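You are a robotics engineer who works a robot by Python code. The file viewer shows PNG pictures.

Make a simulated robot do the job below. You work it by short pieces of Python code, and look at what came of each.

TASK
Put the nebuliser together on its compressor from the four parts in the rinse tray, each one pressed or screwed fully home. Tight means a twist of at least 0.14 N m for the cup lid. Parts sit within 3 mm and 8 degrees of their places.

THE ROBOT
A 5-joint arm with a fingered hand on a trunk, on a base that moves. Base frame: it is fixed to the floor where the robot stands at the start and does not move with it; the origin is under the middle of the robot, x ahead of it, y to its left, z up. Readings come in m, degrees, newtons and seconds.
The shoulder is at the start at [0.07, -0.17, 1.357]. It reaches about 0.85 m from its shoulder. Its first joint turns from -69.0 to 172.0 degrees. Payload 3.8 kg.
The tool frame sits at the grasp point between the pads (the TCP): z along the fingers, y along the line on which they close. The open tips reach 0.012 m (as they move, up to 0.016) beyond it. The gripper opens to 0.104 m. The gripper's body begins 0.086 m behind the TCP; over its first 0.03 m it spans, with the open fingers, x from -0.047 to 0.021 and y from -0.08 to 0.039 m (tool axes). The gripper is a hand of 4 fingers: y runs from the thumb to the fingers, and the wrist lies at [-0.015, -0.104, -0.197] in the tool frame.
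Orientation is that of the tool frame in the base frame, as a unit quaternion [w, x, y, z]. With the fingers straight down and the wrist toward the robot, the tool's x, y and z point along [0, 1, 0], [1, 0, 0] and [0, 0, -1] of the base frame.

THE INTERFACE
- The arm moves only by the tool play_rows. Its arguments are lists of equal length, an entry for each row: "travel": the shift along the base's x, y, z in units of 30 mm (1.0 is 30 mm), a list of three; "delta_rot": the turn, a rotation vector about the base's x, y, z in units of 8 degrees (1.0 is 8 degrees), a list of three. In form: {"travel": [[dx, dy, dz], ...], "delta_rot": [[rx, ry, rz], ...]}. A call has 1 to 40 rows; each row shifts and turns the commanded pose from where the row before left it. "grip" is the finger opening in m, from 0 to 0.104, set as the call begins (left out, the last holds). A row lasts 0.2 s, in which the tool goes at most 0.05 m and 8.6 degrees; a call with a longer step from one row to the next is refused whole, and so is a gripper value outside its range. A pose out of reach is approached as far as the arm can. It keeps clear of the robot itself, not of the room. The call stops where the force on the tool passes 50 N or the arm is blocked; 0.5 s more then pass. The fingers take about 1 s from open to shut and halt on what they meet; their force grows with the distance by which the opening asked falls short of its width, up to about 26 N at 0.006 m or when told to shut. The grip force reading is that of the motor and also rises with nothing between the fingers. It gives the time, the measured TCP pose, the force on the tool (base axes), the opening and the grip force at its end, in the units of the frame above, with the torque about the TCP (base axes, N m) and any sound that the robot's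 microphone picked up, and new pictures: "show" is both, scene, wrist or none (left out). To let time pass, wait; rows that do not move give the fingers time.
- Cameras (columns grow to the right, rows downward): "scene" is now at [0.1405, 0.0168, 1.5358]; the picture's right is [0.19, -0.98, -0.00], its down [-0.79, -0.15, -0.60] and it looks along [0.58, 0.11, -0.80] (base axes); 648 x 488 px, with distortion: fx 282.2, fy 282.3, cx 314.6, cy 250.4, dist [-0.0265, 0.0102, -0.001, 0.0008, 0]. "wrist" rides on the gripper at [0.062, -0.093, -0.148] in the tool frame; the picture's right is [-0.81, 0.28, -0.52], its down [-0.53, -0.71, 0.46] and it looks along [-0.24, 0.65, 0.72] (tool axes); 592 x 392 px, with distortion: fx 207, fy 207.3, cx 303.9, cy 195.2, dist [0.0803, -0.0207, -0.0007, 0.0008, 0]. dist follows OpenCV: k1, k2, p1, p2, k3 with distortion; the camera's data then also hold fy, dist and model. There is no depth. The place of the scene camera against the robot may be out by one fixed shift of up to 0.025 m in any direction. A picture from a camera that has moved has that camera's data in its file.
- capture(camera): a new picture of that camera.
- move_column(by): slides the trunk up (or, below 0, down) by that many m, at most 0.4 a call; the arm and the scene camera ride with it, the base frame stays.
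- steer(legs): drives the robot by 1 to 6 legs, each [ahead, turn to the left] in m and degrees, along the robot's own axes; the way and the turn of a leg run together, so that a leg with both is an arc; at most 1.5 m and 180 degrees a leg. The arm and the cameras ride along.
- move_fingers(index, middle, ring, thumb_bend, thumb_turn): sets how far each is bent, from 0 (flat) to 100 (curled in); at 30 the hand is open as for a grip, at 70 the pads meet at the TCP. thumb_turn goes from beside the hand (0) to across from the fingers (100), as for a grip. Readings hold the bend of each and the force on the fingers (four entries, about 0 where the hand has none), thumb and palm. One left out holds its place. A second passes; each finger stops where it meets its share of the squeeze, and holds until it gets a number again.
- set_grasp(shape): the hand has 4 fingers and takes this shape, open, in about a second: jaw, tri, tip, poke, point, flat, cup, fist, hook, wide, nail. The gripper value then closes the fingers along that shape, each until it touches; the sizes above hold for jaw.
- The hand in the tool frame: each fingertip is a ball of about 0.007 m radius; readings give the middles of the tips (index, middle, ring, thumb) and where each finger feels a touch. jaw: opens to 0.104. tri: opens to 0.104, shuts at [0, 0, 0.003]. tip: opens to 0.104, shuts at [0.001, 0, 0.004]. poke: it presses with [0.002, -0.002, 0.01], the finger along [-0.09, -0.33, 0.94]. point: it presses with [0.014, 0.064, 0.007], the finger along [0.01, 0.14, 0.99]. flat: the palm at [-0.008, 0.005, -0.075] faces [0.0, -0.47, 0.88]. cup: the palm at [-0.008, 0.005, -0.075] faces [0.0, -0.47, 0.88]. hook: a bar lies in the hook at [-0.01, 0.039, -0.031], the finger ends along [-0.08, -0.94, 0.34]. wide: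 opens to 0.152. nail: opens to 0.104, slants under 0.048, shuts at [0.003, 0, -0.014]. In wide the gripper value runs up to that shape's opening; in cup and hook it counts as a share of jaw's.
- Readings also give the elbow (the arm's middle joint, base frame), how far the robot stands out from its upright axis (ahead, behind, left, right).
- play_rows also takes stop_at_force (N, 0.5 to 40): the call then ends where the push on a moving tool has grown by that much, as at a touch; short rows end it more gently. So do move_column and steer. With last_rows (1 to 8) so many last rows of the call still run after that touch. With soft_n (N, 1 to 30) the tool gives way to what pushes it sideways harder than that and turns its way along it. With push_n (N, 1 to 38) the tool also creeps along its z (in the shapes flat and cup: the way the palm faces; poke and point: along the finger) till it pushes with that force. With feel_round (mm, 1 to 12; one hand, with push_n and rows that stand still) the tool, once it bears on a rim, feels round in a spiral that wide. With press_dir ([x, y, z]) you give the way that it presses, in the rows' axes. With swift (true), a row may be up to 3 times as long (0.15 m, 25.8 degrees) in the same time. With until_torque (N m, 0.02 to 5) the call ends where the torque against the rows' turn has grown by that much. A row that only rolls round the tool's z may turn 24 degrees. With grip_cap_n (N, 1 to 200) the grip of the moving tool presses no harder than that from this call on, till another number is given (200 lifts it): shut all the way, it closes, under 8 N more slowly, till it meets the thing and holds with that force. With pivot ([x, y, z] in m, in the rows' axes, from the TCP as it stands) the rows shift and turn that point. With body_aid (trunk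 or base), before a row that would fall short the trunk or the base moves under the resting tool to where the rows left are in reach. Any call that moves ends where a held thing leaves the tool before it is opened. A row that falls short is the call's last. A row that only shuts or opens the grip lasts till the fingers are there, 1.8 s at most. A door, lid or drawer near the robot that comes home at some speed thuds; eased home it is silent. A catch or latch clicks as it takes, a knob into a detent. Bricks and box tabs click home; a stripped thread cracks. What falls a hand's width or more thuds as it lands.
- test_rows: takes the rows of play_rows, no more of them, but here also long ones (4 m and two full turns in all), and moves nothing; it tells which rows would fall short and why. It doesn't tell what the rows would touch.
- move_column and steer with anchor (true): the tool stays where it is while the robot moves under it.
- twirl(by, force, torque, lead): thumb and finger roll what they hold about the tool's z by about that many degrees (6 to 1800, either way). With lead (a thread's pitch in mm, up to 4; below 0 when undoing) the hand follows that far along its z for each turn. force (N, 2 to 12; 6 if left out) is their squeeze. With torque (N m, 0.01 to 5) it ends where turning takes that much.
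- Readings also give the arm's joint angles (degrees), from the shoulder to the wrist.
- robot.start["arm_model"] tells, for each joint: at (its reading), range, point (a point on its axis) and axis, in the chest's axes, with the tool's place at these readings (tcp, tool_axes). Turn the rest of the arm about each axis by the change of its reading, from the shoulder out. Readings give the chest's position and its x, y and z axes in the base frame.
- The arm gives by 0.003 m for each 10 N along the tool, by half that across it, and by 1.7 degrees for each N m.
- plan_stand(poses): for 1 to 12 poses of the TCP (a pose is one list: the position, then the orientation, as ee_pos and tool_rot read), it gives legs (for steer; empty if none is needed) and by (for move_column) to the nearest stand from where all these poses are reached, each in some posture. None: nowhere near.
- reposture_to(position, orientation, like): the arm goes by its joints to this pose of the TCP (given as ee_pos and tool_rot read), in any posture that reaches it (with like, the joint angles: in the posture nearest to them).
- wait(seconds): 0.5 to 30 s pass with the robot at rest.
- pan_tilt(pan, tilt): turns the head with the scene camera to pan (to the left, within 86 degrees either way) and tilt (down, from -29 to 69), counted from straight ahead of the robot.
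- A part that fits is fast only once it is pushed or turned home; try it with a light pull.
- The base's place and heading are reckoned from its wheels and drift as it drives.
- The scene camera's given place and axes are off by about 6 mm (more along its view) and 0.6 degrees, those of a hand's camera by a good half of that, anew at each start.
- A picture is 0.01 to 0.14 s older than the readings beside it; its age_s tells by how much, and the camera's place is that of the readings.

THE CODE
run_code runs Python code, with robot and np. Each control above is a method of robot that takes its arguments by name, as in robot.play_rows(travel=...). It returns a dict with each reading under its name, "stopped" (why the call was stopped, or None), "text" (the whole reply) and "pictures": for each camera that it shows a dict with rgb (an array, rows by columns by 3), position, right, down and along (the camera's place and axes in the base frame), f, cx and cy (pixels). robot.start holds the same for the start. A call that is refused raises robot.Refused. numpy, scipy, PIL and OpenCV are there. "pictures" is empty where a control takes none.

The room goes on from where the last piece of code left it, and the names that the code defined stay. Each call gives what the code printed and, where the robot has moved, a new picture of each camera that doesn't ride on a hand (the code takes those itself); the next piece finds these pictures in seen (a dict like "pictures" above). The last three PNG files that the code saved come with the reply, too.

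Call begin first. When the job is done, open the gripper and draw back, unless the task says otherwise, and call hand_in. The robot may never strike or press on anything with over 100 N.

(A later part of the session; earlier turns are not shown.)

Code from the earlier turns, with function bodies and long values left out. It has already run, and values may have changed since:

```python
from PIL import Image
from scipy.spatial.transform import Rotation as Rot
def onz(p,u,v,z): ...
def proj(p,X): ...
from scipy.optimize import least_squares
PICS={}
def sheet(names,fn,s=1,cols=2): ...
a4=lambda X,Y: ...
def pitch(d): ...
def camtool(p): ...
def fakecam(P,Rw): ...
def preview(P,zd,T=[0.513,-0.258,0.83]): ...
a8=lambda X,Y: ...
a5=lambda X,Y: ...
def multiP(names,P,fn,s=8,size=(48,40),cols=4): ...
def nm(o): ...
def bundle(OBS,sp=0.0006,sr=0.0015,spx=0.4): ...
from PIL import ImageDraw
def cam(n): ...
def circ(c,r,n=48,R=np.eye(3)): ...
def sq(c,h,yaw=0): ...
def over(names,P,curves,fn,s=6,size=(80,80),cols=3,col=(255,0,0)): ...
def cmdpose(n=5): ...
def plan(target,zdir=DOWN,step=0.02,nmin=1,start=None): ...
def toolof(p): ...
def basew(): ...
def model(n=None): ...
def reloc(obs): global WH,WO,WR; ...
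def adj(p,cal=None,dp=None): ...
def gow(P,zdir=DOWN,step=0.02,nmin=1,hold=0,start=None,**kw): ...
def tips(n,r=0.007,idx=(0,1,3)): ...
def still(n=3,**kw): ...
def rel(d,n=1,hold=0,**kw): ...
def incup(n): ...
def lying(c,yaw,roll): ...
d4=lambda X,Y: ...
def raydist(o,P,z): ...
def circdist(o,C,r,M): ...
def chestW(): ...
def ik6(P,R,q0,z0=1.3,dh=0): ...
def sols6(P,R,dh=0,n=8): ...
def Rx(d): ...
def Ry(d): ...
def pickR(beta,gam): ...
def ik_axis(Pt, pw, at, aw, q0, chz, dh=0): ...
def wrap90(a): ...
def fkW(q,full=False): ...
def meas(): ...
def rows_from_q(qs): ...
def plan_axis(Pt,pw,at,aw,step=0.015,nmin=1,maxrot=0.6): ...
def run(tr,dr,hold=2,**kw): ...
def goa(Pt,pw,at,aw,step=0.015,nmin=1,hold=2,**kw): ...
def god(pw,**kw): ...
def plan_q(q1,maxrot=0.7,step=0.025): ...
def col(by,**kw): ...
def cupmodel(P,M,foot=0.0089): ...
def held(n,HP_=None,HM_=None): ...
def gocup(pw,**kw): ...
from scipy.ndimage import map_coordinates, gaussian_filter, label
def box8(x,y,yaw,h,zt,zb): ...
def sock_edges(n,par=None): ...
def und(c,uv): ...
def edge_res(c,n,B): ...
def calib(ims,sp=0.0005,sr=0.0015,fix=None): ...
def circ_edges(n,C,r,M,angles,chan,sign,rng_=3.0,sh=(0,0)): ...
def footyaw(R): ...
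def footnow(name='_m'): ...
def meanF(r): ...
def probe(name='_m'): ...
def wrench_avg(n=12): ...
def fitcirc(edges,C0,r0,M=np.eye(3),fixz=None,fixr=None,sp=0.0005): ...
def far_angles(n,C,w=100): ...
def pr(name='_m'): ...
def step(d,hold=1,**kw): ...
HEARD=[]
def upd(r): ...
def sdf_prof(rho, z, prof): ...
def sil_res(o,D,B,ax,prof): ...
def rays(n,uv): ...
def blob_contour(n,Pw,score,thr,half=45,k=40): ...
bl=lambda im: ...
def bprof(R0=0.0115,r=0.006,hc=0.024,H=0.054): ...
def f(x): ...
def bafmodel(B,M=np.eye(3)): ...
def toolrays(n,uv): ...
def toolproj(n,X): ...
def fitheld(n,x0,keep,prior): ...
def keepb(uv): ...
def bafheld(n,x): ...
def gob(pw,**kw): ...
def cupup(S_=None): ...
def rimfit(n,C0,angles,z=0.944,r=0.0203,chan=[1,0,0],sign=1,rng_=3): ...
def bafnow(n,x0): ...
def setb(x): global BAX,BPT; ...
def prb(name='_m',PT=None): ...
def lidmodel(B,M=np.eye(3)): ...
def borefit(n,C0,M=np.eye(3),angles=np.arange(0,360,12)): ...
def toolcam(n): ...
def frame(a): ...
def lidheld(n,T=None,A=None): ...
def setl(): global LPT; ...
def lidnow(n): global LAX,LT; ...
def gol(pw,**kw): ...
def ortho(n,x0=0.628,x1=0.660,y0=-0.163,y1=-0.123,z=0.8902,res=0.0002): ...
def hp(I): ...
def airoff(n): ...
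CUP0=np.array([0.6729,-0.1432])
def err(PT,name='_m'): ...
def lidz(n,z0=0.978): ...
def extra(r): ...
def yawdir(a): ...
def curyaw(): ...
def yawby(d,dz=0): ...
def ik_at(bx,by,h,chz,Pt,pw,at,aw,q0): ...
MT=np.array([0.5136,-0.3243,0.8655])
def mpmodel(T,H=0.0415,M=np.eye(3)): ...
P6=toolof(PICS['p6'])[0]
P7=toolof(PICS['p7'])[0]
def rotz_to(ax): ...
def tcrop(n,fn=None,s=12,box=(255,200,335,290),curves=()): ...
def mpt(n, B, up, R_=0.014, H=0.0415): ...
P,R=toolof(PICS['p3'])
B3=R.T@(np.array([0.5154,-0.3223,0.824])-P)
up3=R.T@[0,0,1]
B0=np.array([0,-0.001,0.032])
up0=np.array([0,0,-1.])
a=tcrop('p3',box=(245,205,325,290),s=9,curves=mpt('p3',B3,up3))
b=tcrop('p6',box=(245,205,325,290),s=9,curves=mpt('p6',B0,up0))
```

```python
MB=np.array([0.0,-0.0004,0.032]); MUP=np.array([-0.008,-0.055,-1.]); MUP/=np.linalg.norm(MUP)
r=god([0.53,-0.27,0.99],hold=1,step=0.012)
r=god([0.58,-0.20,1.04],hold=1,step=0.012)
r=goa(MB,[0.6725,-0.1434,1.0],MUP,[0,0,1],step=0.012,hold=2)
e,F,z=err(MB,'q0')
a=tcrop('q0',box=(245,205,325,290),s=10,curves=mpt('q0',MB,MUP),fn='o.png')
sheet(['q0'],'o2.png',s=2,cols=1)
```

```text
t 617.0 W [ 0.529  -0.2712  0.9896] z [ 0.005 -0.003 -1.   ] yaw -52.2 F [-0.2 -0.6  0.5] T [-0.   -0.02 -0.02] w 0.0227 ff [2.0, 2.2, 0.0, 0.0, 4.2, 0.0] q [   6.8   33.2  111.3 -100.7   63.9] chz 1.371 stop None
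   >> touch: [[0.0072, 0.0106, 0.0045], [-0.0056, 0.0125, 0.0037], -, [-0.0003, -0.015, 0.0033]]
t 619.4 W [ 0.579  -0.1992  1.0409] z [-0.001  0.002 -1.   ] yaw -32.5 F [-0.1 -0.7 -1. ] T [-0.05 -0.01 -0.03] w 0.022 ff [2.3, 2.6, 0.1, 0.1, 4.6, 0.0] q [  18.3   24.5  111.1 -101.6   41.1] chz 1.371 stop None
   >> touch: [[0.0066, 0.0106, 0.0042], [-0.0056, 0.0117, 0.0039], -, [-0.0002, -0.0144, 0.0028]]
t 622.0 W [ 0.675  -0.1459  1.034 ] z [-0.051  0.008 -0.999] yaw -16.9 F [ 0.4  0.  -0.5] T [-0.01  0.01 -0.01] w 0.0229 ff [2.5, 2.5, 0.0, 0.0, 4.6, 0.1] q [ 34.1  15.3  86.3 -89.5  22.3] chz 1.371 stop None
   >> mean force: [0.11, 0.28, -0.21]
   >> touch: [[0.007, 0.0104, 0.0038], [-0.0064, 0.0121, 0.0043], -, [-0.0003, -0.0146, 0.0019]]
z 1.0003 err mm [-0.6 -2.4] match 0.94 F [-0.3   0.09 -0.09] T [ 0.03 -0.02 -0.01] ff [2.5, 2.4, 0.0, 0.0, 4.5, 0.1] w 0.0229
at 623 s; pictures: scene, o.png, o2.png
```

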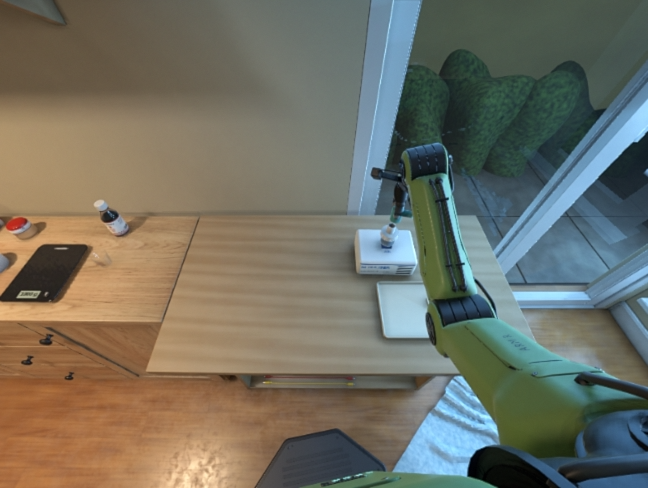

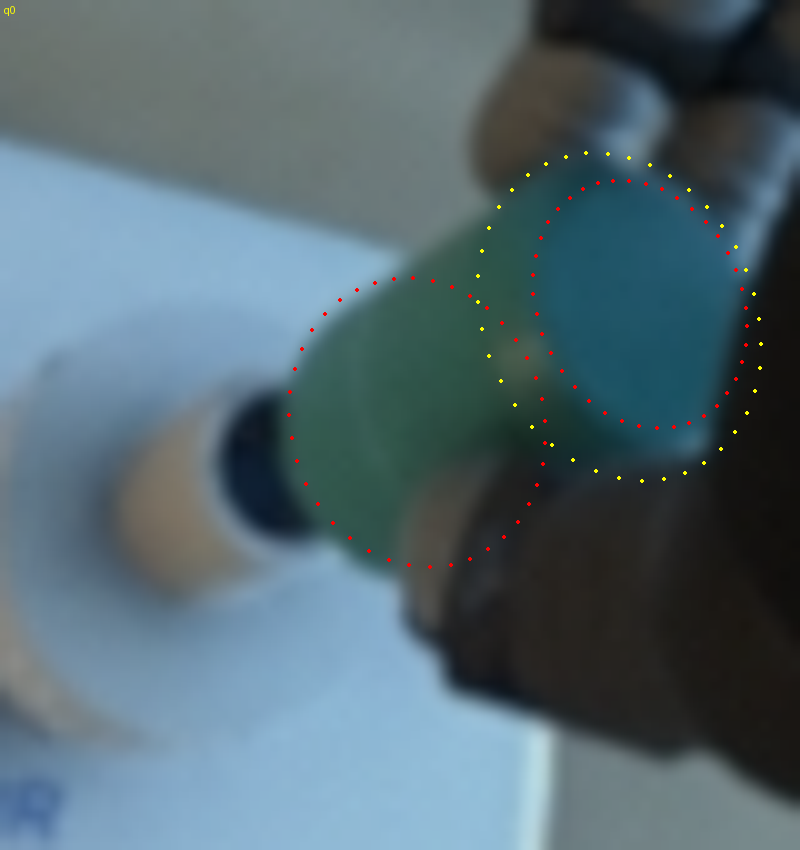

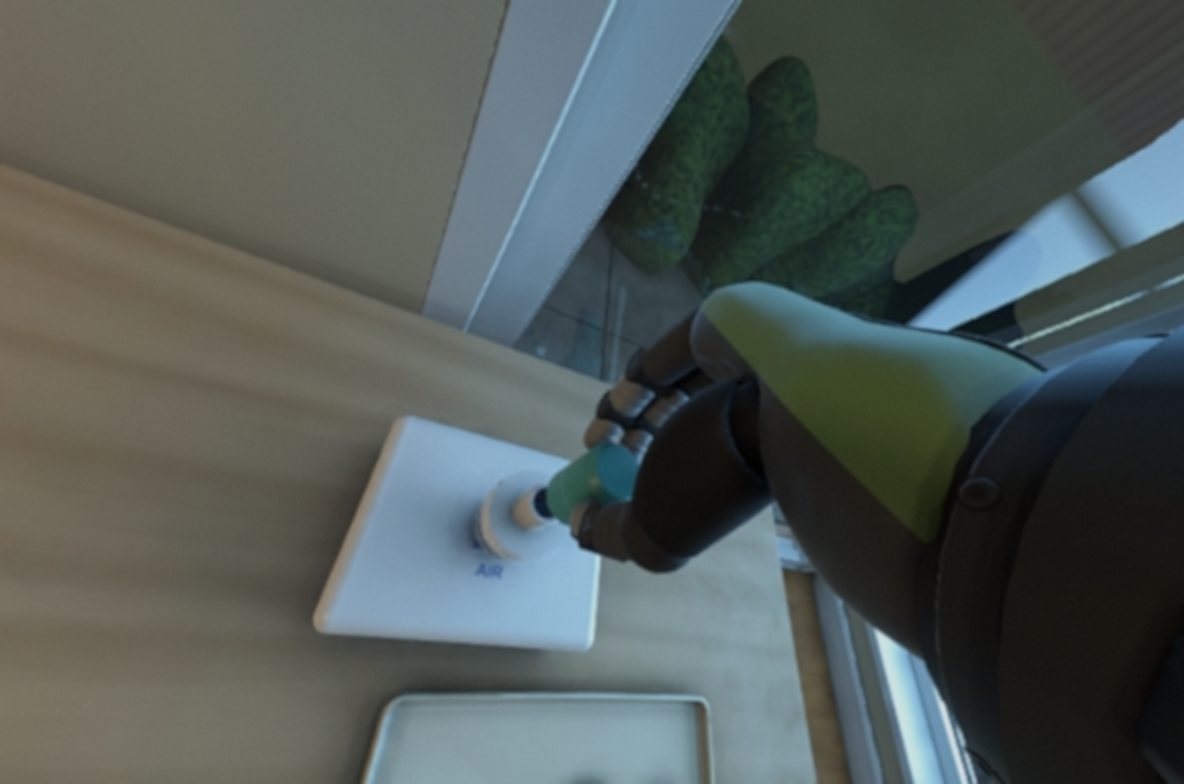

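```python
def mp_edges(n,B,up,R_=0.014,H=0.0415,rng_=3.5):
    im=PICS[n]['rgb'].astype(float); M=rotz_to(-up); out={}
    L=gaussian_filter(im,(0.6,0.6,0))
    def along(Xs,cen,chan_sign):
        pts=[]
        uv=toolproj(n,Xs); c0=toolproj(n,cen)[0]
        for i in range(1,len(uv)-1):
            tg=uv[i+1]-uv[i-1]; tg/=np.linalg.norm(tg); nn=np.array([tg[1],-tg[0]])
            if nn@(uv[i]-c0)<0: nn=-nn
            s=np.arange(-rng_,rng_+.01,0.1); pp=uv[i]+s[:,None]*nn
            V=np.stack([map_coordinates(L[...,k],[pp[:,1],pp[:,0]],order=3) for k in range(3)],1)
            g=np.linalg.norm(np.gradient(V,axis=0),axis=1); j=np.argmax(g)
            if 1<j<len(s)-2: pts.append(pp[j])
        return np.array(pts)
    def arc(C,r,a0,a1,k):
        a=np.radians(np.linspace(a0,a1,k)); return C+np.c_[r*np.cos(a),r*np.sin(a),0*a]@M.T
    out['bot']=along(arc(B,R_,-25,62,14),B,1)
    a=np.radians(45); dirv=M@[np.cos(a),np.sin(a),0]
    out['side']=along(np.array([B+dirv*R_+up*h for h in np.linspace(0.004,0.026,8)]),B+up*0.015,1)
    out['top']=along(arc(B+up*H,0.0108,-110,150,26),B+up*H,1)
    return out
def mp_fit(n,B,up,R_=0.014,H=0.0415,Rt=0.0108,contact=(0,-0.001,0.004),zb=0.032,its=2):
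    for it in range(its):
        E=mp_edges(n,B,up,R_,H,rng_=3.5 if it==0 else 2.0)
        rays={k:toolrays(n,v) for k,v in E.items() if len(v)}
        def f(x):
            Bb=x[:3]; u=np.array([x[3],x[4],-1]); u/=np.linalg.norm(u); r_=[]
            for k,(o,D) in rays.items():
                if k=='side':
                    nn=np.cross(D,u); nn/=np.linalg.norm(nn,axis=1)[:,None]; r_.append((np.abs(nn@(Bb-o))-R_)/0.0004)
                else:
                    C=Bb if k=='bot' else Bb+u*H; rr=R_ if k=='bot' else Rt
                    t=((C-o)@u)/(D@u); Q=o+D*t[:,None]-C; r_.append((np.linalg.norm(Q,axis=1)-rr)/0.0005)
            if contact is not None:
                cpt=Bb+u*((contact[2]-Bb[2])/u[2]); r_.append((cpt[:2]-contact[:2])/0.0006)
            r_.append([(Bb[2]-zb)/0.0007])
            return np.concatenate(r_)
        s=least_squares(f,np.r_[B,up[0]/-up[2],up[1]/-up[2]],x_scale=[1e-3]*3+[0.02]*2,loss='soft_l1')
        B=s.x[:3]; up=np.array([s.x[3],s.x[4],-1]); up/=np.linalg.norm(up)
    print(n,'B',(B*1000).round(1),'up',up.round(3),'rms %.2f'%np.sqrt(np.mean(s.fun**2)))
    return B,up,E
ims=[]
for n,B,up,ct in [('p3',B3,up3,None),('p7',MB,MUP,(0,-0.001,0.004)),('q0',MB,MUP,(0,-0.001,0.004))]:
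    Bf,uf,E=mp_fit(n,B,up,contact=ct)
    ims.append(tcrop(n,box=(260,210,325,275),s=8,curves=mpt(n,Bf,uf)+[(v,(0,255,0)) for v in E.values() if len(v)]))
Image.fromarray(np.hstack(ims)).save('o.png')
```

```text
p3 B [ 0.2 -1.3 30.5] up [-0.    -0.005 -1.   ] rms 1.36
p7 B [-0.7 -1.1 31.3] up [ 0.007 -0.038 -0.999] rms 1.17
q0 B [-0.5 -0.7 31.2] up [-0.01  -0.062 -0.998] rms 1.09
at 623 s; pictures: o.png
```

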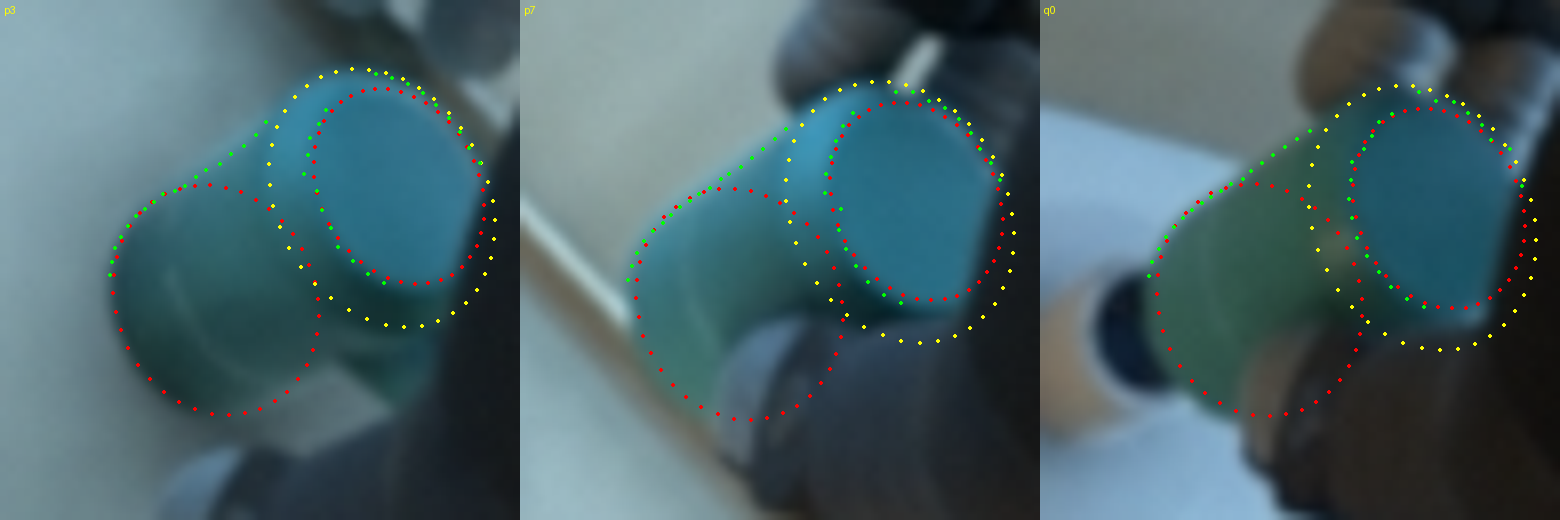

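```python
def mp_edges(n,B,up,R_,H,Rt,rng_=3.5,bot=(-100,35)):
    im=PICS[n]['rgb'].astype(float); M=rotz_to(-up); out={}
    L=gaussian_filter(im,(0.6,0.6,0)); 
    def along(Xs,cen,sc):
        pts=[]
        uv=toolproj(n,Xs); c0=toolproj(n,cen)[0]
        for i in range(1,len(uv)-1):
            tg=uv[i+1]-uv[i-1]; tg/=np.linalg.norm(tg); nn=np.array([tg[1],-tg[0]])
            if nn@(uv[i]-c0)<0: nn=-nn
            s=np.arange(-rng_,rng_+.01,0.1); pp=uv[i]+s[:,None]*nn
            V=np.stack([map_coordinates(L[...,k],[pp[:,1],pp[:,0]],order=3) for k in range(3)],1)
            g=np.linalg.norm(np.gradient(V,axis=0),axis=1); j=np.argmax(g)
            if 1<j<len(s)-2: pts.append(pp[j])
        return np.array(pts)
    def arc(C,r,a0,a1,k):
        a=np.radians(np.linspace(a0,a1,k)); return C+np.c_[r*np.cos(a),r*np.sin(a),0*a]@M.T
    out['bot']=along(arc(B,R_,bot[0],bot[1],20),B,1)
    out['top']=along(arc(B+up*H,Rt,-125,20,18),B+up*H,1)
    return out
def mp_fit(n,B,up,R_=0.0146,H=0.0425,Rt=0.0115,contact=(0,-0.001,0.004),zb=0.032,its=2,free=False,bot=(-100,35)):
    for it in range(its):
        E=mp_edges(n,B,up,R_,H,Rt,rng_=3.0 if it==0 else 2.0,bot=bot)
        rays={k:toolrays(n,v) for k,v in E.items() if len(v)}
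        def f(x):
            Bb=x[:3]; u=np.array([x[3],x[4],-1]); u/=np.linalg.norm(u); r_=[]
            for k,(o,D) in rays.items():
                C=Bb if k=='bot' else Bb+u*x[6]; rr=x[5] if k=='bot' else x[7]
                t=((C-o)@u)/(D@u); Q=o+D*t[:,None]-C; r_.append((np.linalg.norm(Q,axis=1)-rr)/0.0004)
            if contact is not None:
                cpt=Bb+u*((contact[2]-Bb[2])/u[2]); r_.append((cpt[:2]-contact[:2])/0.0006)
            if free: r_.append((x[3:5]-up3[:2])/0.002); r_.append([(Bb[2]-zb)/0.0001]); r_.append((x[5:]-[R_,H,Rt])/0.002)
            else: r_.append([(Bb[2]-zb)/0.0004]); r_.append((x[5:]-[R_,H,Rt])/0.00002)
            return np.concatenate(r_)
        s=least_squares(f,np.r_[B,up[0]/-up[2],up[1]/-up[2],R_,H,Rt],x_scale=[1e-3]*3+[0.02]*2+[1e-3]*3,loss='soft_l1')
        B=s.x[:3]; up=np.array([s.x[3],s.x[4],-1]); up/=np.linalg.norm(up); R_,H,Rt=s.x[5:]
    print(n,'B',(B*1000).round(1),'up',up.round(3),'R,H,Rt',(s.x[5:]*1000).round(1),'rms %.2f'%np.sqrt(np.mean(s.fun**2)))
    return B,up,E,s.x[5:]
def mpt(n,B,up,g=(0.0146,0.0425,0.0115)):
    M=rotz_to(-up)
    return [(toolproj(n,circ(B,g[0],40,M)),(255,0,0)),(toolproj(n,circ(B+up*g[1],g[2],40,M)),(255,0,0))]
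Bf,uf,E,GM=mp_fit('p3',B3,up3,contact=None,free=True,bot=(-150,35))
ims=[tcrop('p3',box=(260,210,325,275),s=8,curves=mpt('p3',Bf,uf,GM)+[(v,(0,255,0)) for v in E.values() if len(v)])]
for n in ['p6','q0']:
    Bf,uf,E,_=mp_fit(n,MB,MUP,*GM)
    ims.append(tcrop(n,box=(260,210,325,275),s=8,curves=mpt(n,Bf,uf,GM)+[(v,(0,255,0)) for v in E.values() if len(v)]))
Image.fromarray(np.hstack(ims)).save('o.png')
```

```text
p3 B [ 0.8 -1.6 32. ] up [-0.004 -0.001 -1.   ] R,H,Rt [13.3 43.7 11.2] rms 0.77
p6 B [ 1.2 -1.9 32.1] up [-0.044 -0.043 -0.998] R,H,Rt [13.3 43.7 11.2] rms 0.79
q0 B [ 0.8 -2.8 32.1] up [-0.034 -0.036 -0.999] R,H,Rt [13.3 43.7 11.2] rms 1.14
at 623 s; pictures: o.png
```

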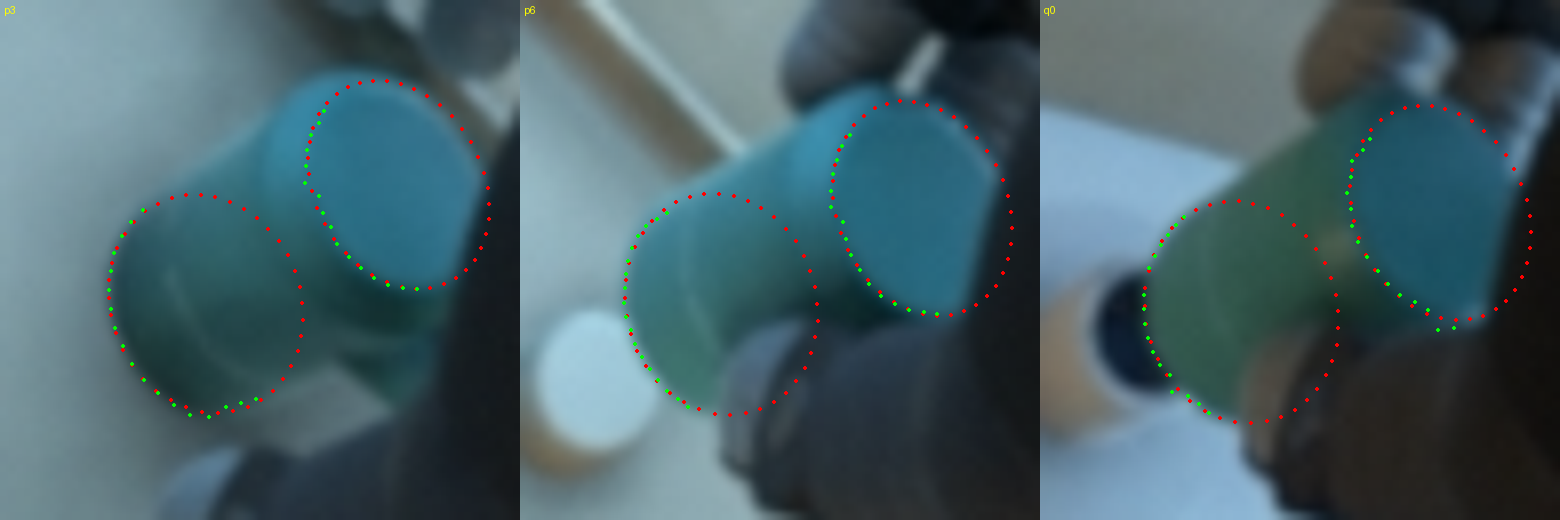

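```python
MB=np.array([0.0003,-0.002,0.032]); MUP=np.array([-0.025,-0.04,-1.]); MUP/=np.linalg.norm(MUP)
def mgo(z,e=None,name='_m',**kw):
    e0,F,z0=err(MB,name); P,R=toolof(PICS[name]); X=P+R@MB
    return goa(MB,[X[0]-e0[0],X[1]-e0[1],z],MUP,[0,0,1],step=0.006,nmin=2,hold=2,**kw)
r=mgo(0.988)
e,F,z=err(MB,'q1')
r=mgo(0.981)
e,F,z=err(MB,'q2')
def stubc(n):
    o,c=airoff(n); C=np.array([*(CUP0+o),0.9748]); return [(proj(cam(n),circ(C,0.011,30)),(0,255,0)),(proj(cam(n),circ(C-[0,0,0.0225],0.011,30)),(0,255,255))]
Image.fromarray(np.hstack([tcrop(n,box=(245,210,325,285),s=10,curves=mpt(n,MB,MUP,(0.014,0.0435,0.0112))+stubc(n)) for n in ['q1','q2']])).save('o.png')
```

```text
z 1.0003 err mm [-2.1 -1.8] match 0.94 F [0.52 0.47 0.03] T [-0.02  0.03  0.  ] ff [2.5, 2.5, 0.1, 0.0, 4.6, 0.1] w 0.0229
t 624.2 W [ 0.677  -0.1412  1.0205] z [-0.048 -0.01  -0.999] yaw -14.4 F [-0.5  0.5  0.2] T [-0.01 -0.05  0.  ] w 0.0224 ff [2.8, 1.9, 0.0, 0.1, 4.5, 0.0] q [ 33.1  14.8  85.3 -86.7  19.9] chz 1.371 stop None
   >> mean force: [0.2, 0.05, -0.28]
   >> touch: [[0.0074, 0.0118, 0.0039], [-0.0054, 0.0118, 0.0041], -, [0.0016, -0.0162, 0.0031]]
z 0.9884 err mm [-0.7 -0.4] match 0.97 F [-0.38  0.53  0.07] T [-0.04 -0.03 -0.04] ff [2.9, 1.9, 0.0, 0.0, 4.4, 0.0] w 0.0225
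z 0.9885 err mm [-0.7 -0.5] match 0.97 F [-0.08  0.06 -0.13] T [0.03 0.02 0.01] ff [2.9, 2.1, 0.0, 0.0, 4.6, 0.0] w 0.0227
t 626.1 W [ 0.6789 -0.1404  1.0135] z [-0.046 -0.012 -0.999] yaw -13.6 F [ 0.1  0.9 -0.9] T [0.04 0.03 0.  ] w 0.0232 ff [2.7, 2.2, 0.0, 0.0, 4.6, 0.0] q [ 32.9  14.6  84.2 -85.2  19.3] chz 1.371 stop None
   >> mean force: [0.04, 0.13, -0.26]
   >> touch: [[0.0071, 0.0115, 0.0045], [-0.0054, 0.0119, 0.0036], -, [0.0013, -0.015, 0.0014]]
z 0.9815 err mm [1.3 1.3] match 0.96 F [-0.16 -0.01 -0.06] T [-0.03  0.04  0.  ] ff [2.7, 2.2, 0.1, 0.0, 4.6, 0.0] w 0.0232
at 627 s; pictures: scene, o.png
```

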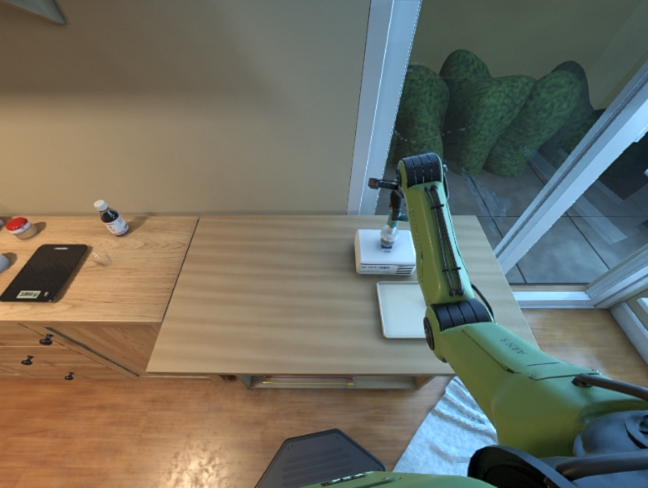

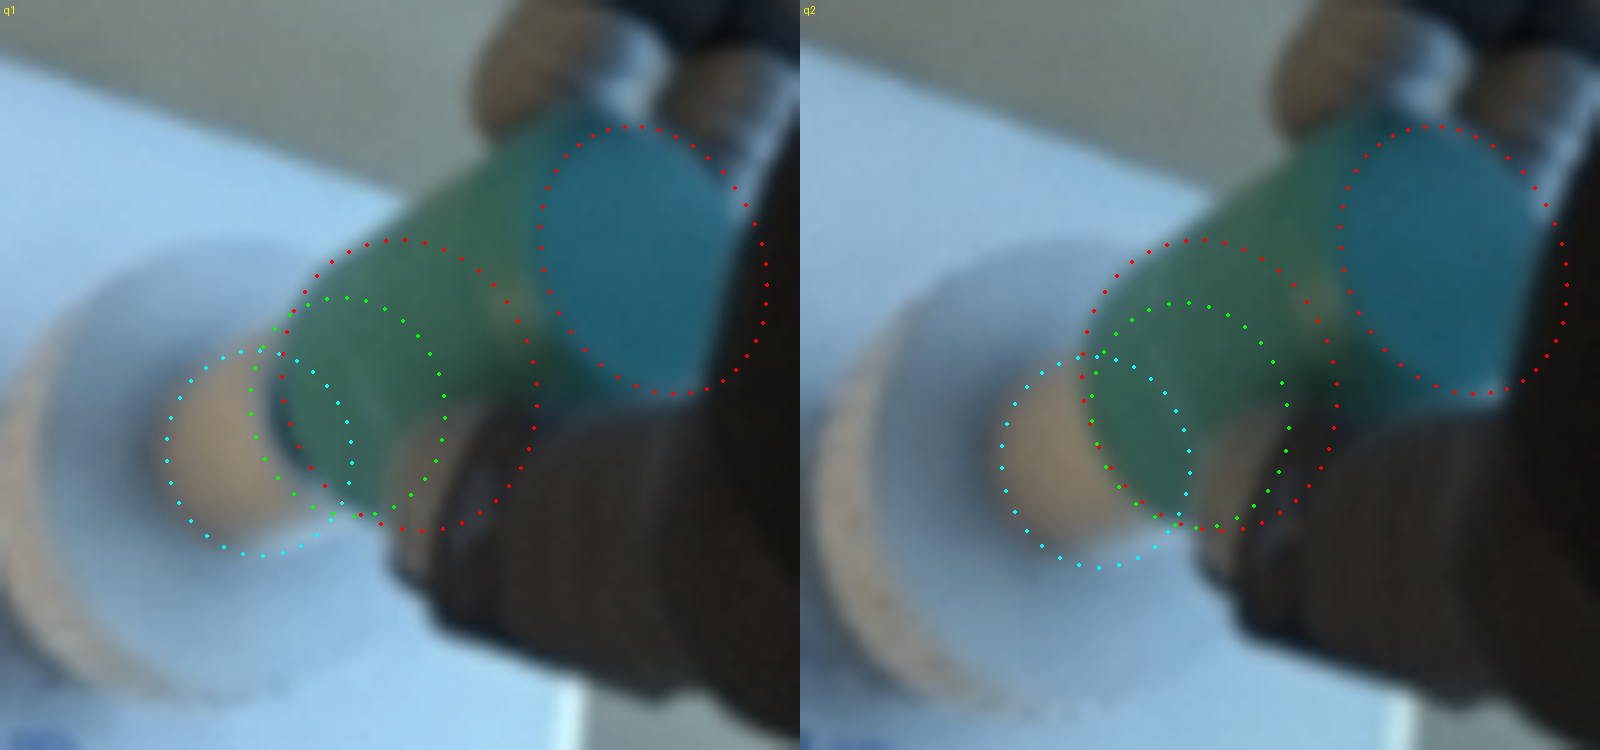

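```python
def lidfit(n,zt=0.9523,show=False):
    o,c=airoff(n); C=np.array([*(CUP0+o),zt]); c_=cam(n)
    L=gaussian_filter(PICS[n]['rgb'].astype(float),(0.6,0.6,0))
    dv=c_['position']-C; a0=np.arctan2(dv[1],dv[0])
    for it in range(2):
        pts=[];rs=[]
        for r,angs in [(0.0245,np.arange(-100,30,8)),(0.011,np.arange(-70,50,12))]:
            for a in a0+np.radians(angs):
                X=lambda a:C+[r*np.cos(a),r*np.sin(a),0]
                p0=proj(c_,X(a))[0]; tg=proj(c_,X(a+0.01))[0]-p0; tg/=np.linalg.norm(tg); nn=np.array([tg[1],-tg[0]])
                rg=2.5 if it==0 else 1.8
                s=np.arange(-rg,rg+.01,0.1); pp=p0+s[:,None]*nn
                V=np.stack([map_coordinates(L[...,k],[pp[:,1],pp[:,0]],order=3) for k in range(3)],1)
                g=np.linalg.norm(np.gradient(V,axis=0),axis=1); j=np.argmax(g)
                if 1<j<len(s)-2: pts.append(pp[j]); rs.append(r)
        Q=np.array([onz(c_,u,v,zt) for u,v in pts])[:,:2]; rs=np.array(rs)
        s=least_squares(lambda x:(np.linalg.norm(Q-x,axis=1)-rs)/0.0004,C[:2],loss='soft_l1',x_scale=1e-3); C[:2]=s.x
    P,R=toolof(PICS[n]); X=P+R@MB
    print(n,'lid - landmark',((C[:2]-CUP0-o)*1000).round(1),'mouth - lid',((X[:2]-C[:2])*1000).round(1),'rms %.2f'%np.sqrt(np.mean(s.fun**2)))
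    return C,np.array(pts)
ims=[]
for n in ['m9','q0','q1','q2']:
    C,pts=lidfit(n)
    ims.append(tcrop(n,box=(230,215,310,295),s=5,curves=[(pts,(0,255,0)),(proj(cam(n),circ(C,0.0245,40)),(255,0,0)),(proj(cam(n),circ(C,0.011,20)),(255,0,0)),(proj(cam(n),circ(C+[0,0,0.0225],0.011,20)),(255,255,0))]))
Image.fromarray(np.hstack(ims)).save('o.png')
```

```text
m9 lid - landmark [-0.5  0.3] mouth - lid [-3.  -0.1] rms 0.93
q0 lid - landmark [-0.2  0.5] mouth - lid [-1.8 -2.2] rms 1.55
q1 lid - landmark [-0.4  0.3] mouth - lid [-0.3 -0.7] rms 1.11
q2 lid - landmark [-0.3  0.6] mouth - lid [1.6 0.7] rms 1.26
at 627 s; pictures: o.png
```

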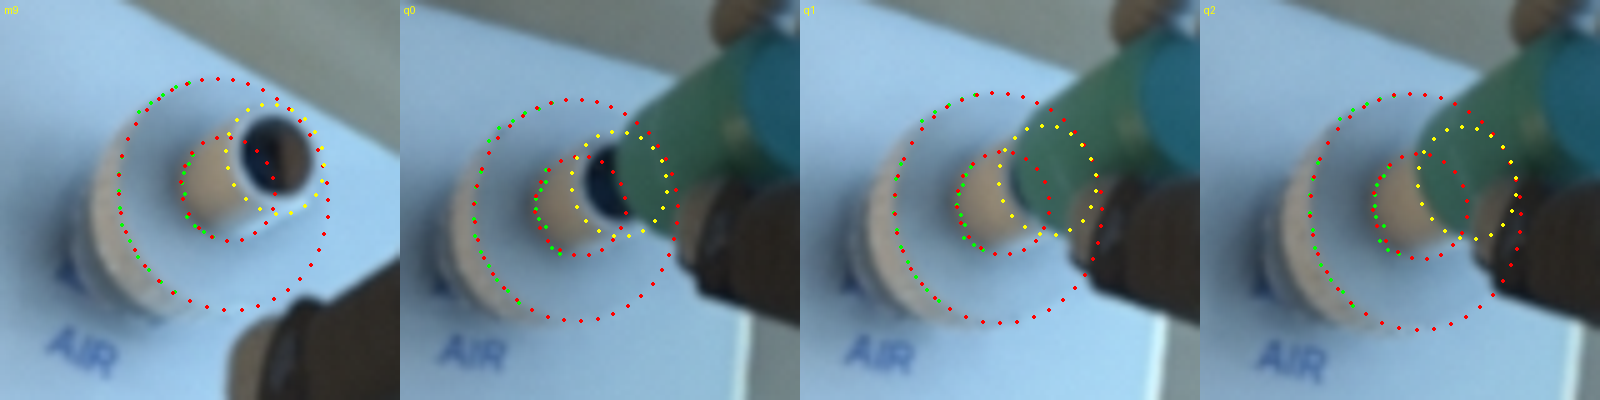

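```python
r=step([-0.0014,-0.001,-0.002],hold=2)
e,F,z=err(MB,'q3')
for i in range(6):
    c=np.clip(-(e-[-0.0003,0.0004])*0.6,-0.0008,0.0008) if z>0.9765 else np.zeros(2)
    r=step([c[0],c[1],-0.0015],hold=2)
    e,F,z=err(MB,'q4')
    if F[2]>1.5 or np.linalg.norm(F[:2])>1.5: break
tcrop('q4',box=(245,205,325,285),s=10,curves=mpt('q4',MB,MUP,(0.014,0.0435,0.0112)),fn='o.png')
```

```text
z 0.9801 err mm [-0.3  0. ] match 0.97 F [ 0.37  0.13 -0.28] T [-0.01 -0.01  0.01] ff [2.2, 2.2, 0.0, 0.0, 4.3, 0.0] w 0.0218
z 0.9762 err mm [-0.6 -0.6] match 0.96 F [ 0.08  0.07 -0.68] T [ 0.01 -0.01 -0.01] ff [2.6, 1.9, 0.1, 0.0, 4.3, 0.0] w 0.0215
z 0.9761 err mm [-0.7 -0.4] match 0.95 F [-0.35 -0.27  0.11] T [-0.05 -0.01 -0.02] ff [2.6, 1.9, 0.0, 0.0, 4.4, 0.0] w 0.0215
z 0.9741 err mm [-0.8  0.5] match 0.96 F [-0.36  0.06  0.15] T [ 0.    0.   -0.01] ff [2.6, 1.9, 0.0, 0.0, 4.4, 0.1] w 0.0215
z 0.9721 err mm [-1.1 -0.1] match 0.96 F [ 0.06 -0.13  0.35] T [-0.01 -0.01 -0.01] ff [3.0, 1.7, 0.0, 0.1, 4.1, 0.0] w 0.0211
z 0.9713 err mm [-0.7 -0.1] match 0.96 F [0.36 0.43 0.52] T [-0.04  0.04  0.01] ff [3.1, 1.8, 0.0, 0.0, 4.2, 0.0] w 0.021
z 0.9696 err mm [-1.2 -0.5] match 0.97 F [1.13 0.01 2.02] T [-0.03  0.01 -0.01] ff [3.4, 2.2, 0.0, 0.1, 4.3, 0.1] w 0.021
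at 635 s; pictures: scene, o.png
```

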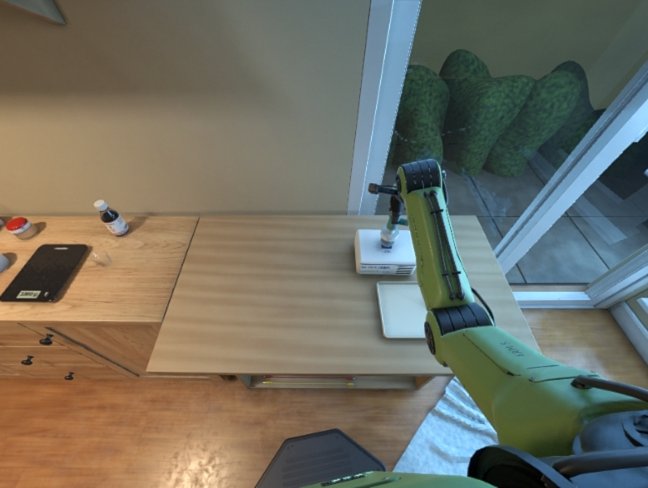

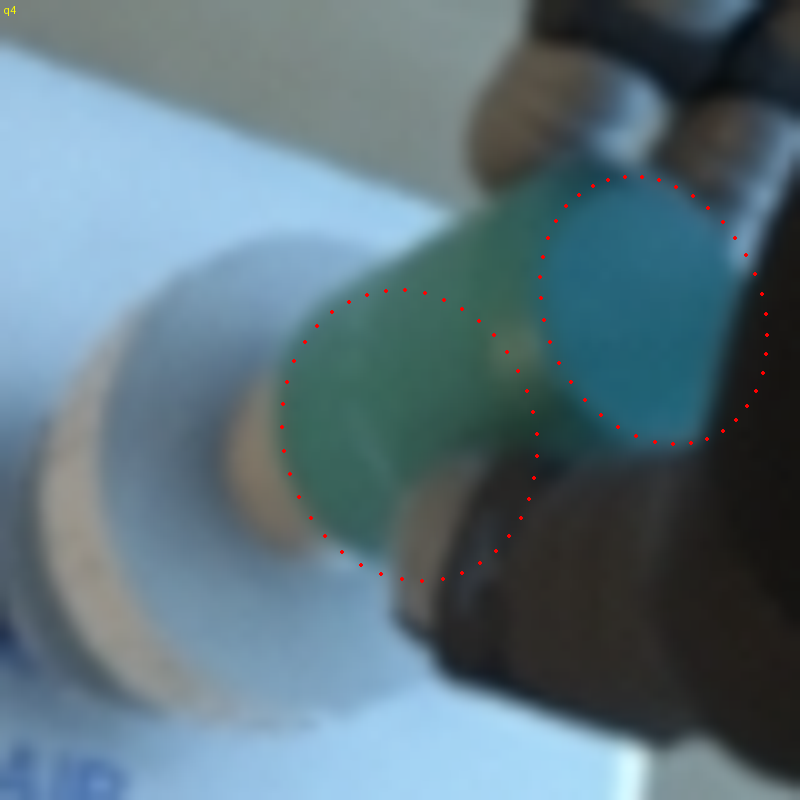

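```python
r=step([0.0015,0.0003,0],hold=2)
e,F,z=err(MB,'q5')
for i in range(8):
    c=np.clip(F[:2]*0.0005,-0.0007,0.0007)*(np.abs(F[:2])>0.45)
    r=step([c[0],c[1],-0.0015],hold=2)
    e,F,z=err(MB,'q6')
    if F[2]>3.5 or np.linalg.norm(F[:2])>2: break
tcrop('q6',box=(245,205,325,285),s=10,curves=mpt('q6',MB,MUP,(0.014,0.0435,0.0112)),fn='o.png')
```

```text
z 0.9696 err mm [-0.2 -0.3] match 0.97 F [-0.75  0.35  0.17] T [-0.02  0.03  0.  ] ff [2.8, 1.8, 0.1, 0.0, 4.8, 0.0] w 0.0216
z 0.9693 err mm [-0.2  0. ] match 0.97 F [-0.32  0.05  2.03] T [ 0.01 -0.03  0.  ] ff [2.9, 1.9, 0.0, 0.0, 4.7, 0.1] w 0.0216
z 0.9681 err mm [-0.1  0.3] match 0.97 F [0.27 0.04 2.74] T [-0.02  0.01 -0.06] ff [3.4, 1.9, 0.0, 0.0, 4.7, 0.1] w 0.0225
z 0.9675 err mm [-0.3  0.2] match 0.97 F [ 0.42 -0.02  2.09] T [0.03 0.   0.01] ff [3.4, 2.0, 0.0, 0.0, 4.6, 0.0] w 0.0227
z 0.9648 err mm [-0.1  0.1] match 0.97 F [0.2  0.69 2.  ] T [ 0.02 -0.04  0.04] ff [3.3, 2.0, 0.1, 0.1, 4.7, 0.0] w 0.0222
z 0.9637 err mm [-0.2  0. ] match 0.96 F [0.01 0.25 3.13] T [ 0.01 -0.01 -0.02] ff [3.3, 2.1, 0.1, 0.0, 4.8, 0.0] w 0.0222
z 0.9620 err mm [ 0.3 -0.1] match 0.97 F [-0.14  0.03  4.28] T [-0.02  0.   -0.03] ff [3.2, 2.2, 0.0, 0.1, 5.1, 0.1] w 0.0223
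at 644 s; pictures: scene, o.png
```

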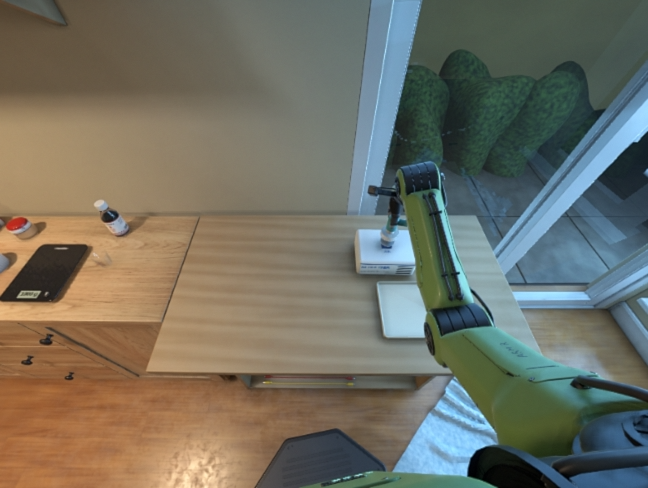

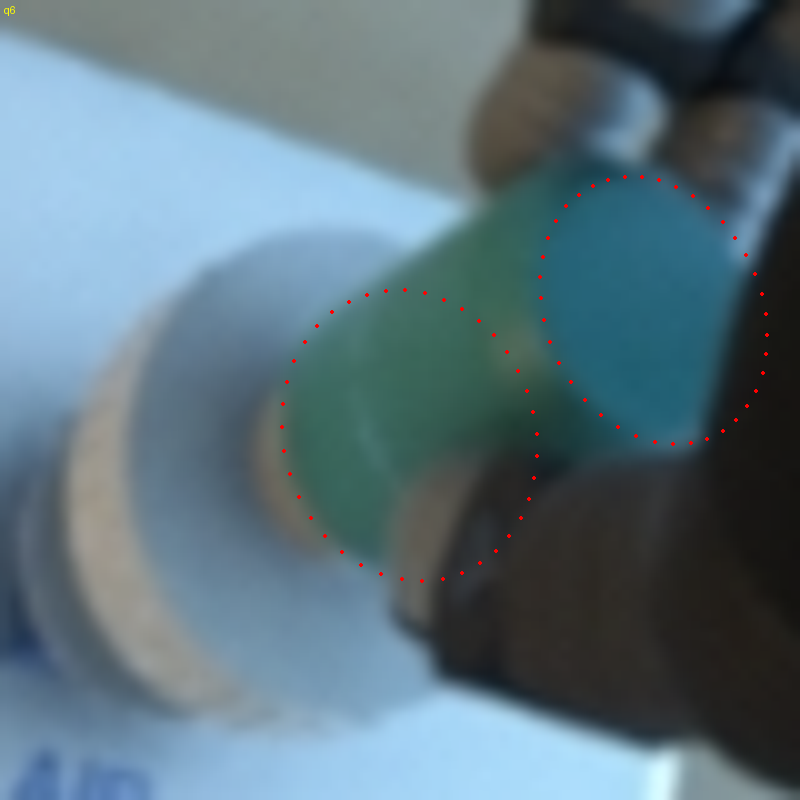

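```python
r=still(4,grip=0.0,grip_cap_n=10)
e,F,z=err(MB,'q7')
nh=len(HEARD)
for i in range(10):
    c=np.clip(F[:2]*0.0005,-0.0007,0.0007)*(np.abs(F[:2])>0.6)
    r=step([c[0],c[1],-0.0015],hold=2)
    e,F,z=err(MB,'q8')
    if F[2]>9 or np.linalg.norm(F[:2])>2.5 or len(HEARD)>nh: break
tcrop('q8',box=(245,205,325,285),s=10,curves=mpt('q8',MB,MUP,(0.014,0.0435,0.0112)),fn='o.png')
print(HEARD)
```

```text
t 645.0 W [ 0.6751 -0.1414  0.9968] z [-0.044 -0.013 -0.999] yaw -13.8 F [0.  0.1 4. ] T [ 0.04  0.02 -0.04] w 0.0195 ff [5.2, 4.1, 0.0, 0.1, 10.0, 0.0] q [ 31.5  14.5  82.8 -82.4  19.7] chz 1.3712 stop None
   >> mean force: [0.05, -0.29, 4.03]
   >> touch: [[0.0078, 0.011, 0.0043], [-0.0065, 0.0119, 0.0039], -, [-0.0004, -0.0147, 0.0031]]
z 0.9619 err mm [0.1 0. ] match 0.96 F [-0.31  0.01  4.46] T [0.03 0.02 0.01] ff [5.2, 4.2, 0.0, 0.0, 9.9, 0.0] w 0.0195
z 0.9623 err mm [0.  0.6] match 0.96 F [-0.38  0.15  6.1 ] T [-0.    0.04 -0.01] ff [5.3, 4.3, 0.1, 0.1, 10.2, 0.1] w 0.0195
z 0.9613 err mm [0.5 0.2] match 0.96 F [-0.06  0.26  6.64] T [0.02 0.02 0.02] ff [6.6, 4.3, 0.0, 0.0, 10.6, 0.0] w 0.0215
z 0.9615 err mm [0.5 0.9] match 0.98 F [-0.29 -0.07  8.42] T [-0.02  0.04  0.03] ff [6.3, 4.7, 0.0, 0.0, 10.8, 0.0] w 0.0216
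z 0.9610 err mm [0.4 0.8] match 0.97 F [-0.08  0.42  9.14] T [0.01 0.02 0.03] ff [6.6, 4.5, 0.1, 0.1, 11.1, 0.1] w 0.0217
[(266.5, 'heard: snap')]
at 650 s; pictures: scene, o.png
```

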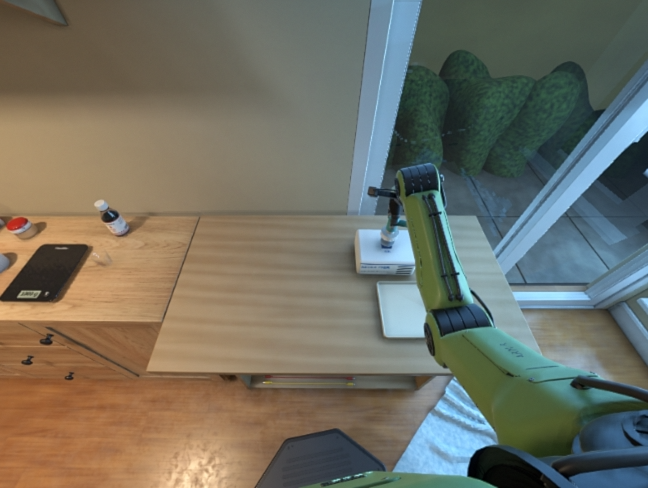

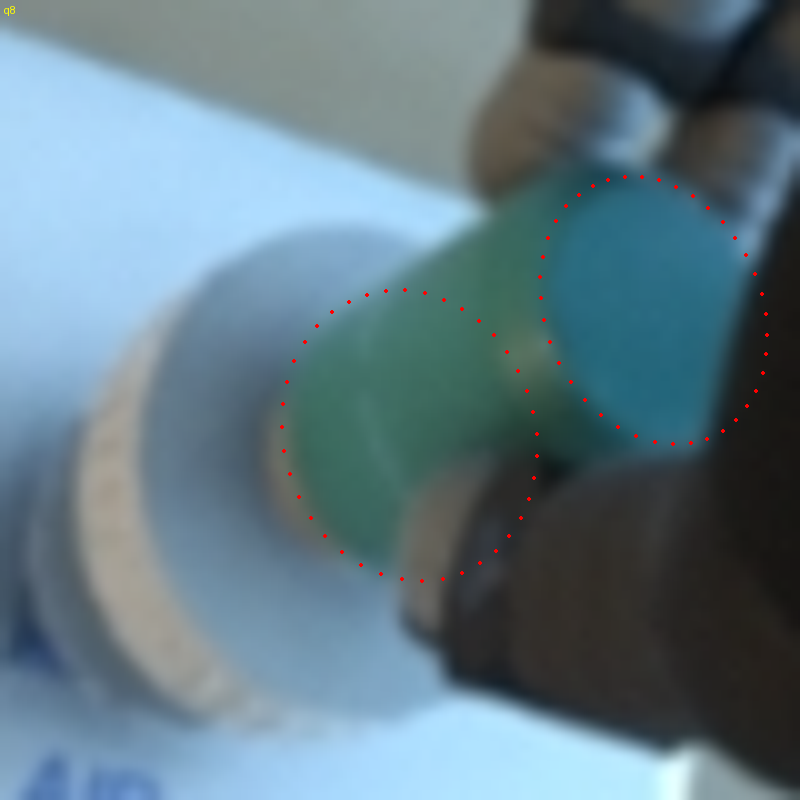

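```python
r=still(3,grip=0.0,grip_cap_n=15)
e,F,z=err(MB,'q9')
nh=len(HEARD)
for i in range(8):
    c=np.clip(F[:2]*0.0005,-0.0007,0.0007)*(np.abs(F[:2])>0.7)
    r=step([c[0],c[1],-0.0015],hold=2)
    e,F,z=err(MB,'q10')
    if F[2]>14 or np.linalg.norm(F[:2])>2.5 or len(HEARD)>nh: break
tcrop('q10',box=(245,205,325,285),s=10,curves=mpt('q10',MB,MUP,(0.014,0.0435,0.0112)),fn='o.png')
print(HEARD)
```

```text
t 651.1 W [ 0.6771 -0.141   0.9912] z [-0.04  -0.011 -0.999] yaw -13.8 F [-0.4  0.6  6.8] T [ 0.05 -0.   -0.01] w 0.0215 ff [9.1, 7.4, 0.0, 0.0, 15.8, 0.0] q [ 31.2  14.5  82.2 -81.4  19.8] chz 1.3708 stop None
   >> mean force: [-0.9, 0.62, 8.44]
   >> touch: [[0.0069, 0.0105, 0.0044], [-0.0071, 0.0121, 0.0039], -, [-0.0001, -0.0162, 0.0022]]
z 0.9599 err mm [0.3 0.7] match 0.97 F [-0.49  0.13  7.05] T [ 0.02 -0.    0.02] ff [9.0, 7.5, 0.0, 0.0, 15.7, 0.0] w 0.0218
   **  652.3 heard: snap
   >> heard: snap
z 0.9570 err mm [0.2 0.1] match 0.98 F [0.31 0.5  7.1 ] T [ 0.02 -0.03  0.02] ff [9.2, 7.6, 0.0, 0.0, 15.5, 0.0] w 0.0218
[(266.5, 'heard: snap'), (652.3, 'heard: snap')]
at 653 s; pictures: scene, o.png
```

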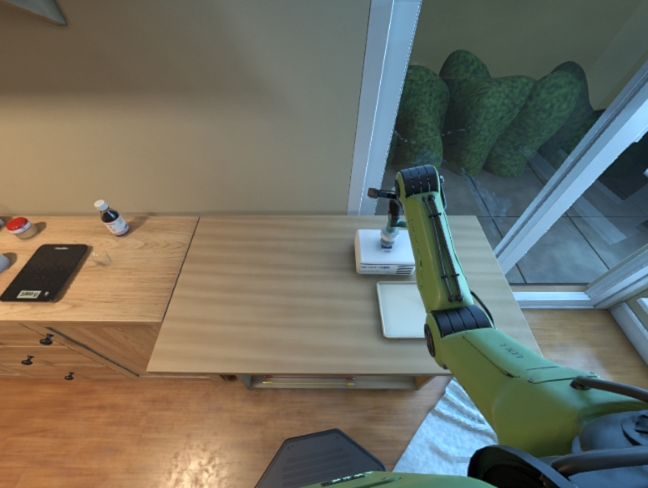

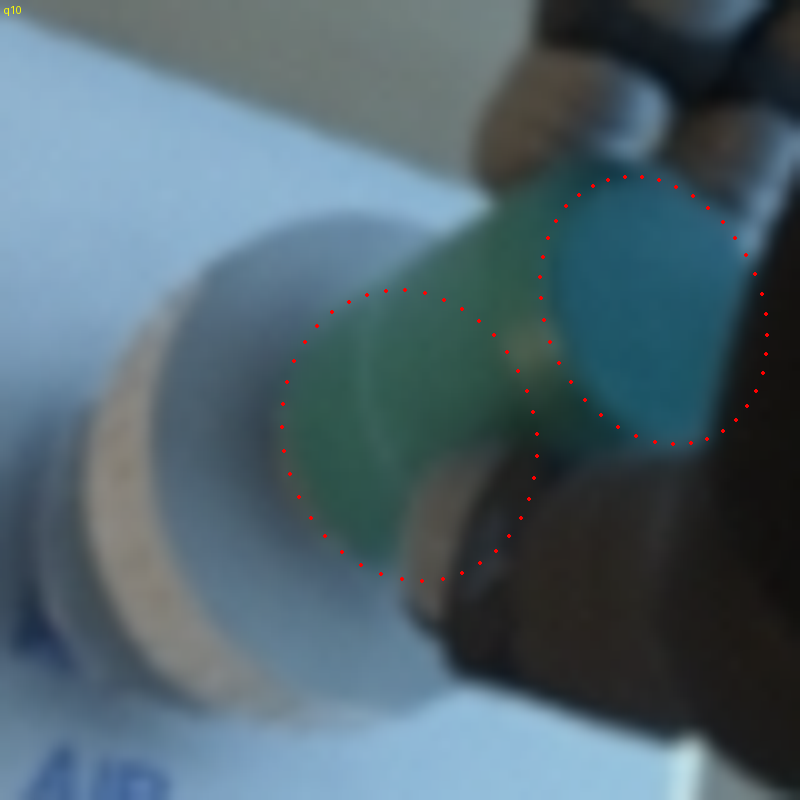

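```python
for i in range(6):
    c=np.clip(F[:2]*0.0005,-0.0007,0.0007)*(np.abs(F[:2])>0.7)
    r=step([c[0],c[1],-0.0015],hold=2)
    e,F,z=err(MB,'q11')
    if F[2]>13 or np.linalg.norm(F[:2])>2.5: break
Image.fromarray(np.hstack([tcrop(n,box=(245,205,325,285),s=9,curves=mpt(n,MB,MUP,(0.014,0.0435,0.0112))) for n in ['q10','q11']])).save('o.png')
print(HEARD)
```

```text
z 0.9571 err mm [0.3 0.4] match 0.98 F [-0.75  1.    7.91] T [ 0.03 -0.01 -0.03] ff [8.9, 7.4, 0.0, 0.0, 15.9, 0.0] w 0.0219
z 0.9570 err mm [0.5 0.4] match 0.98 F [-0.86  1.16  9.01] T [-0.01  0.    0.  ] ff [8.9, 7.4, 0.0, 0.0, 16.1, 0.0] w 0.0219
z 0.9562 err mm [0.5 0.9] match 0.98 F [-0.13 -1.04 11.58] T [-0.01  0.02 -0.03] ff [8.2, 8.4, 0.0, 0.0, 16.0, 0.0] w 0.0221
z 0.9560 err mm [0.6 0.7] match 0.99 F [-1.65 -0.35 13.38] T [-0.02  0.03  0.02] ff [7.9, 8.0, 0.0, 0.0, 16.6, 0.0] w 0.0218
[(266.5, 'heard: snap'), (652.3, 'heard: snap')]
at 658 s; pictures: scene, o.png
```

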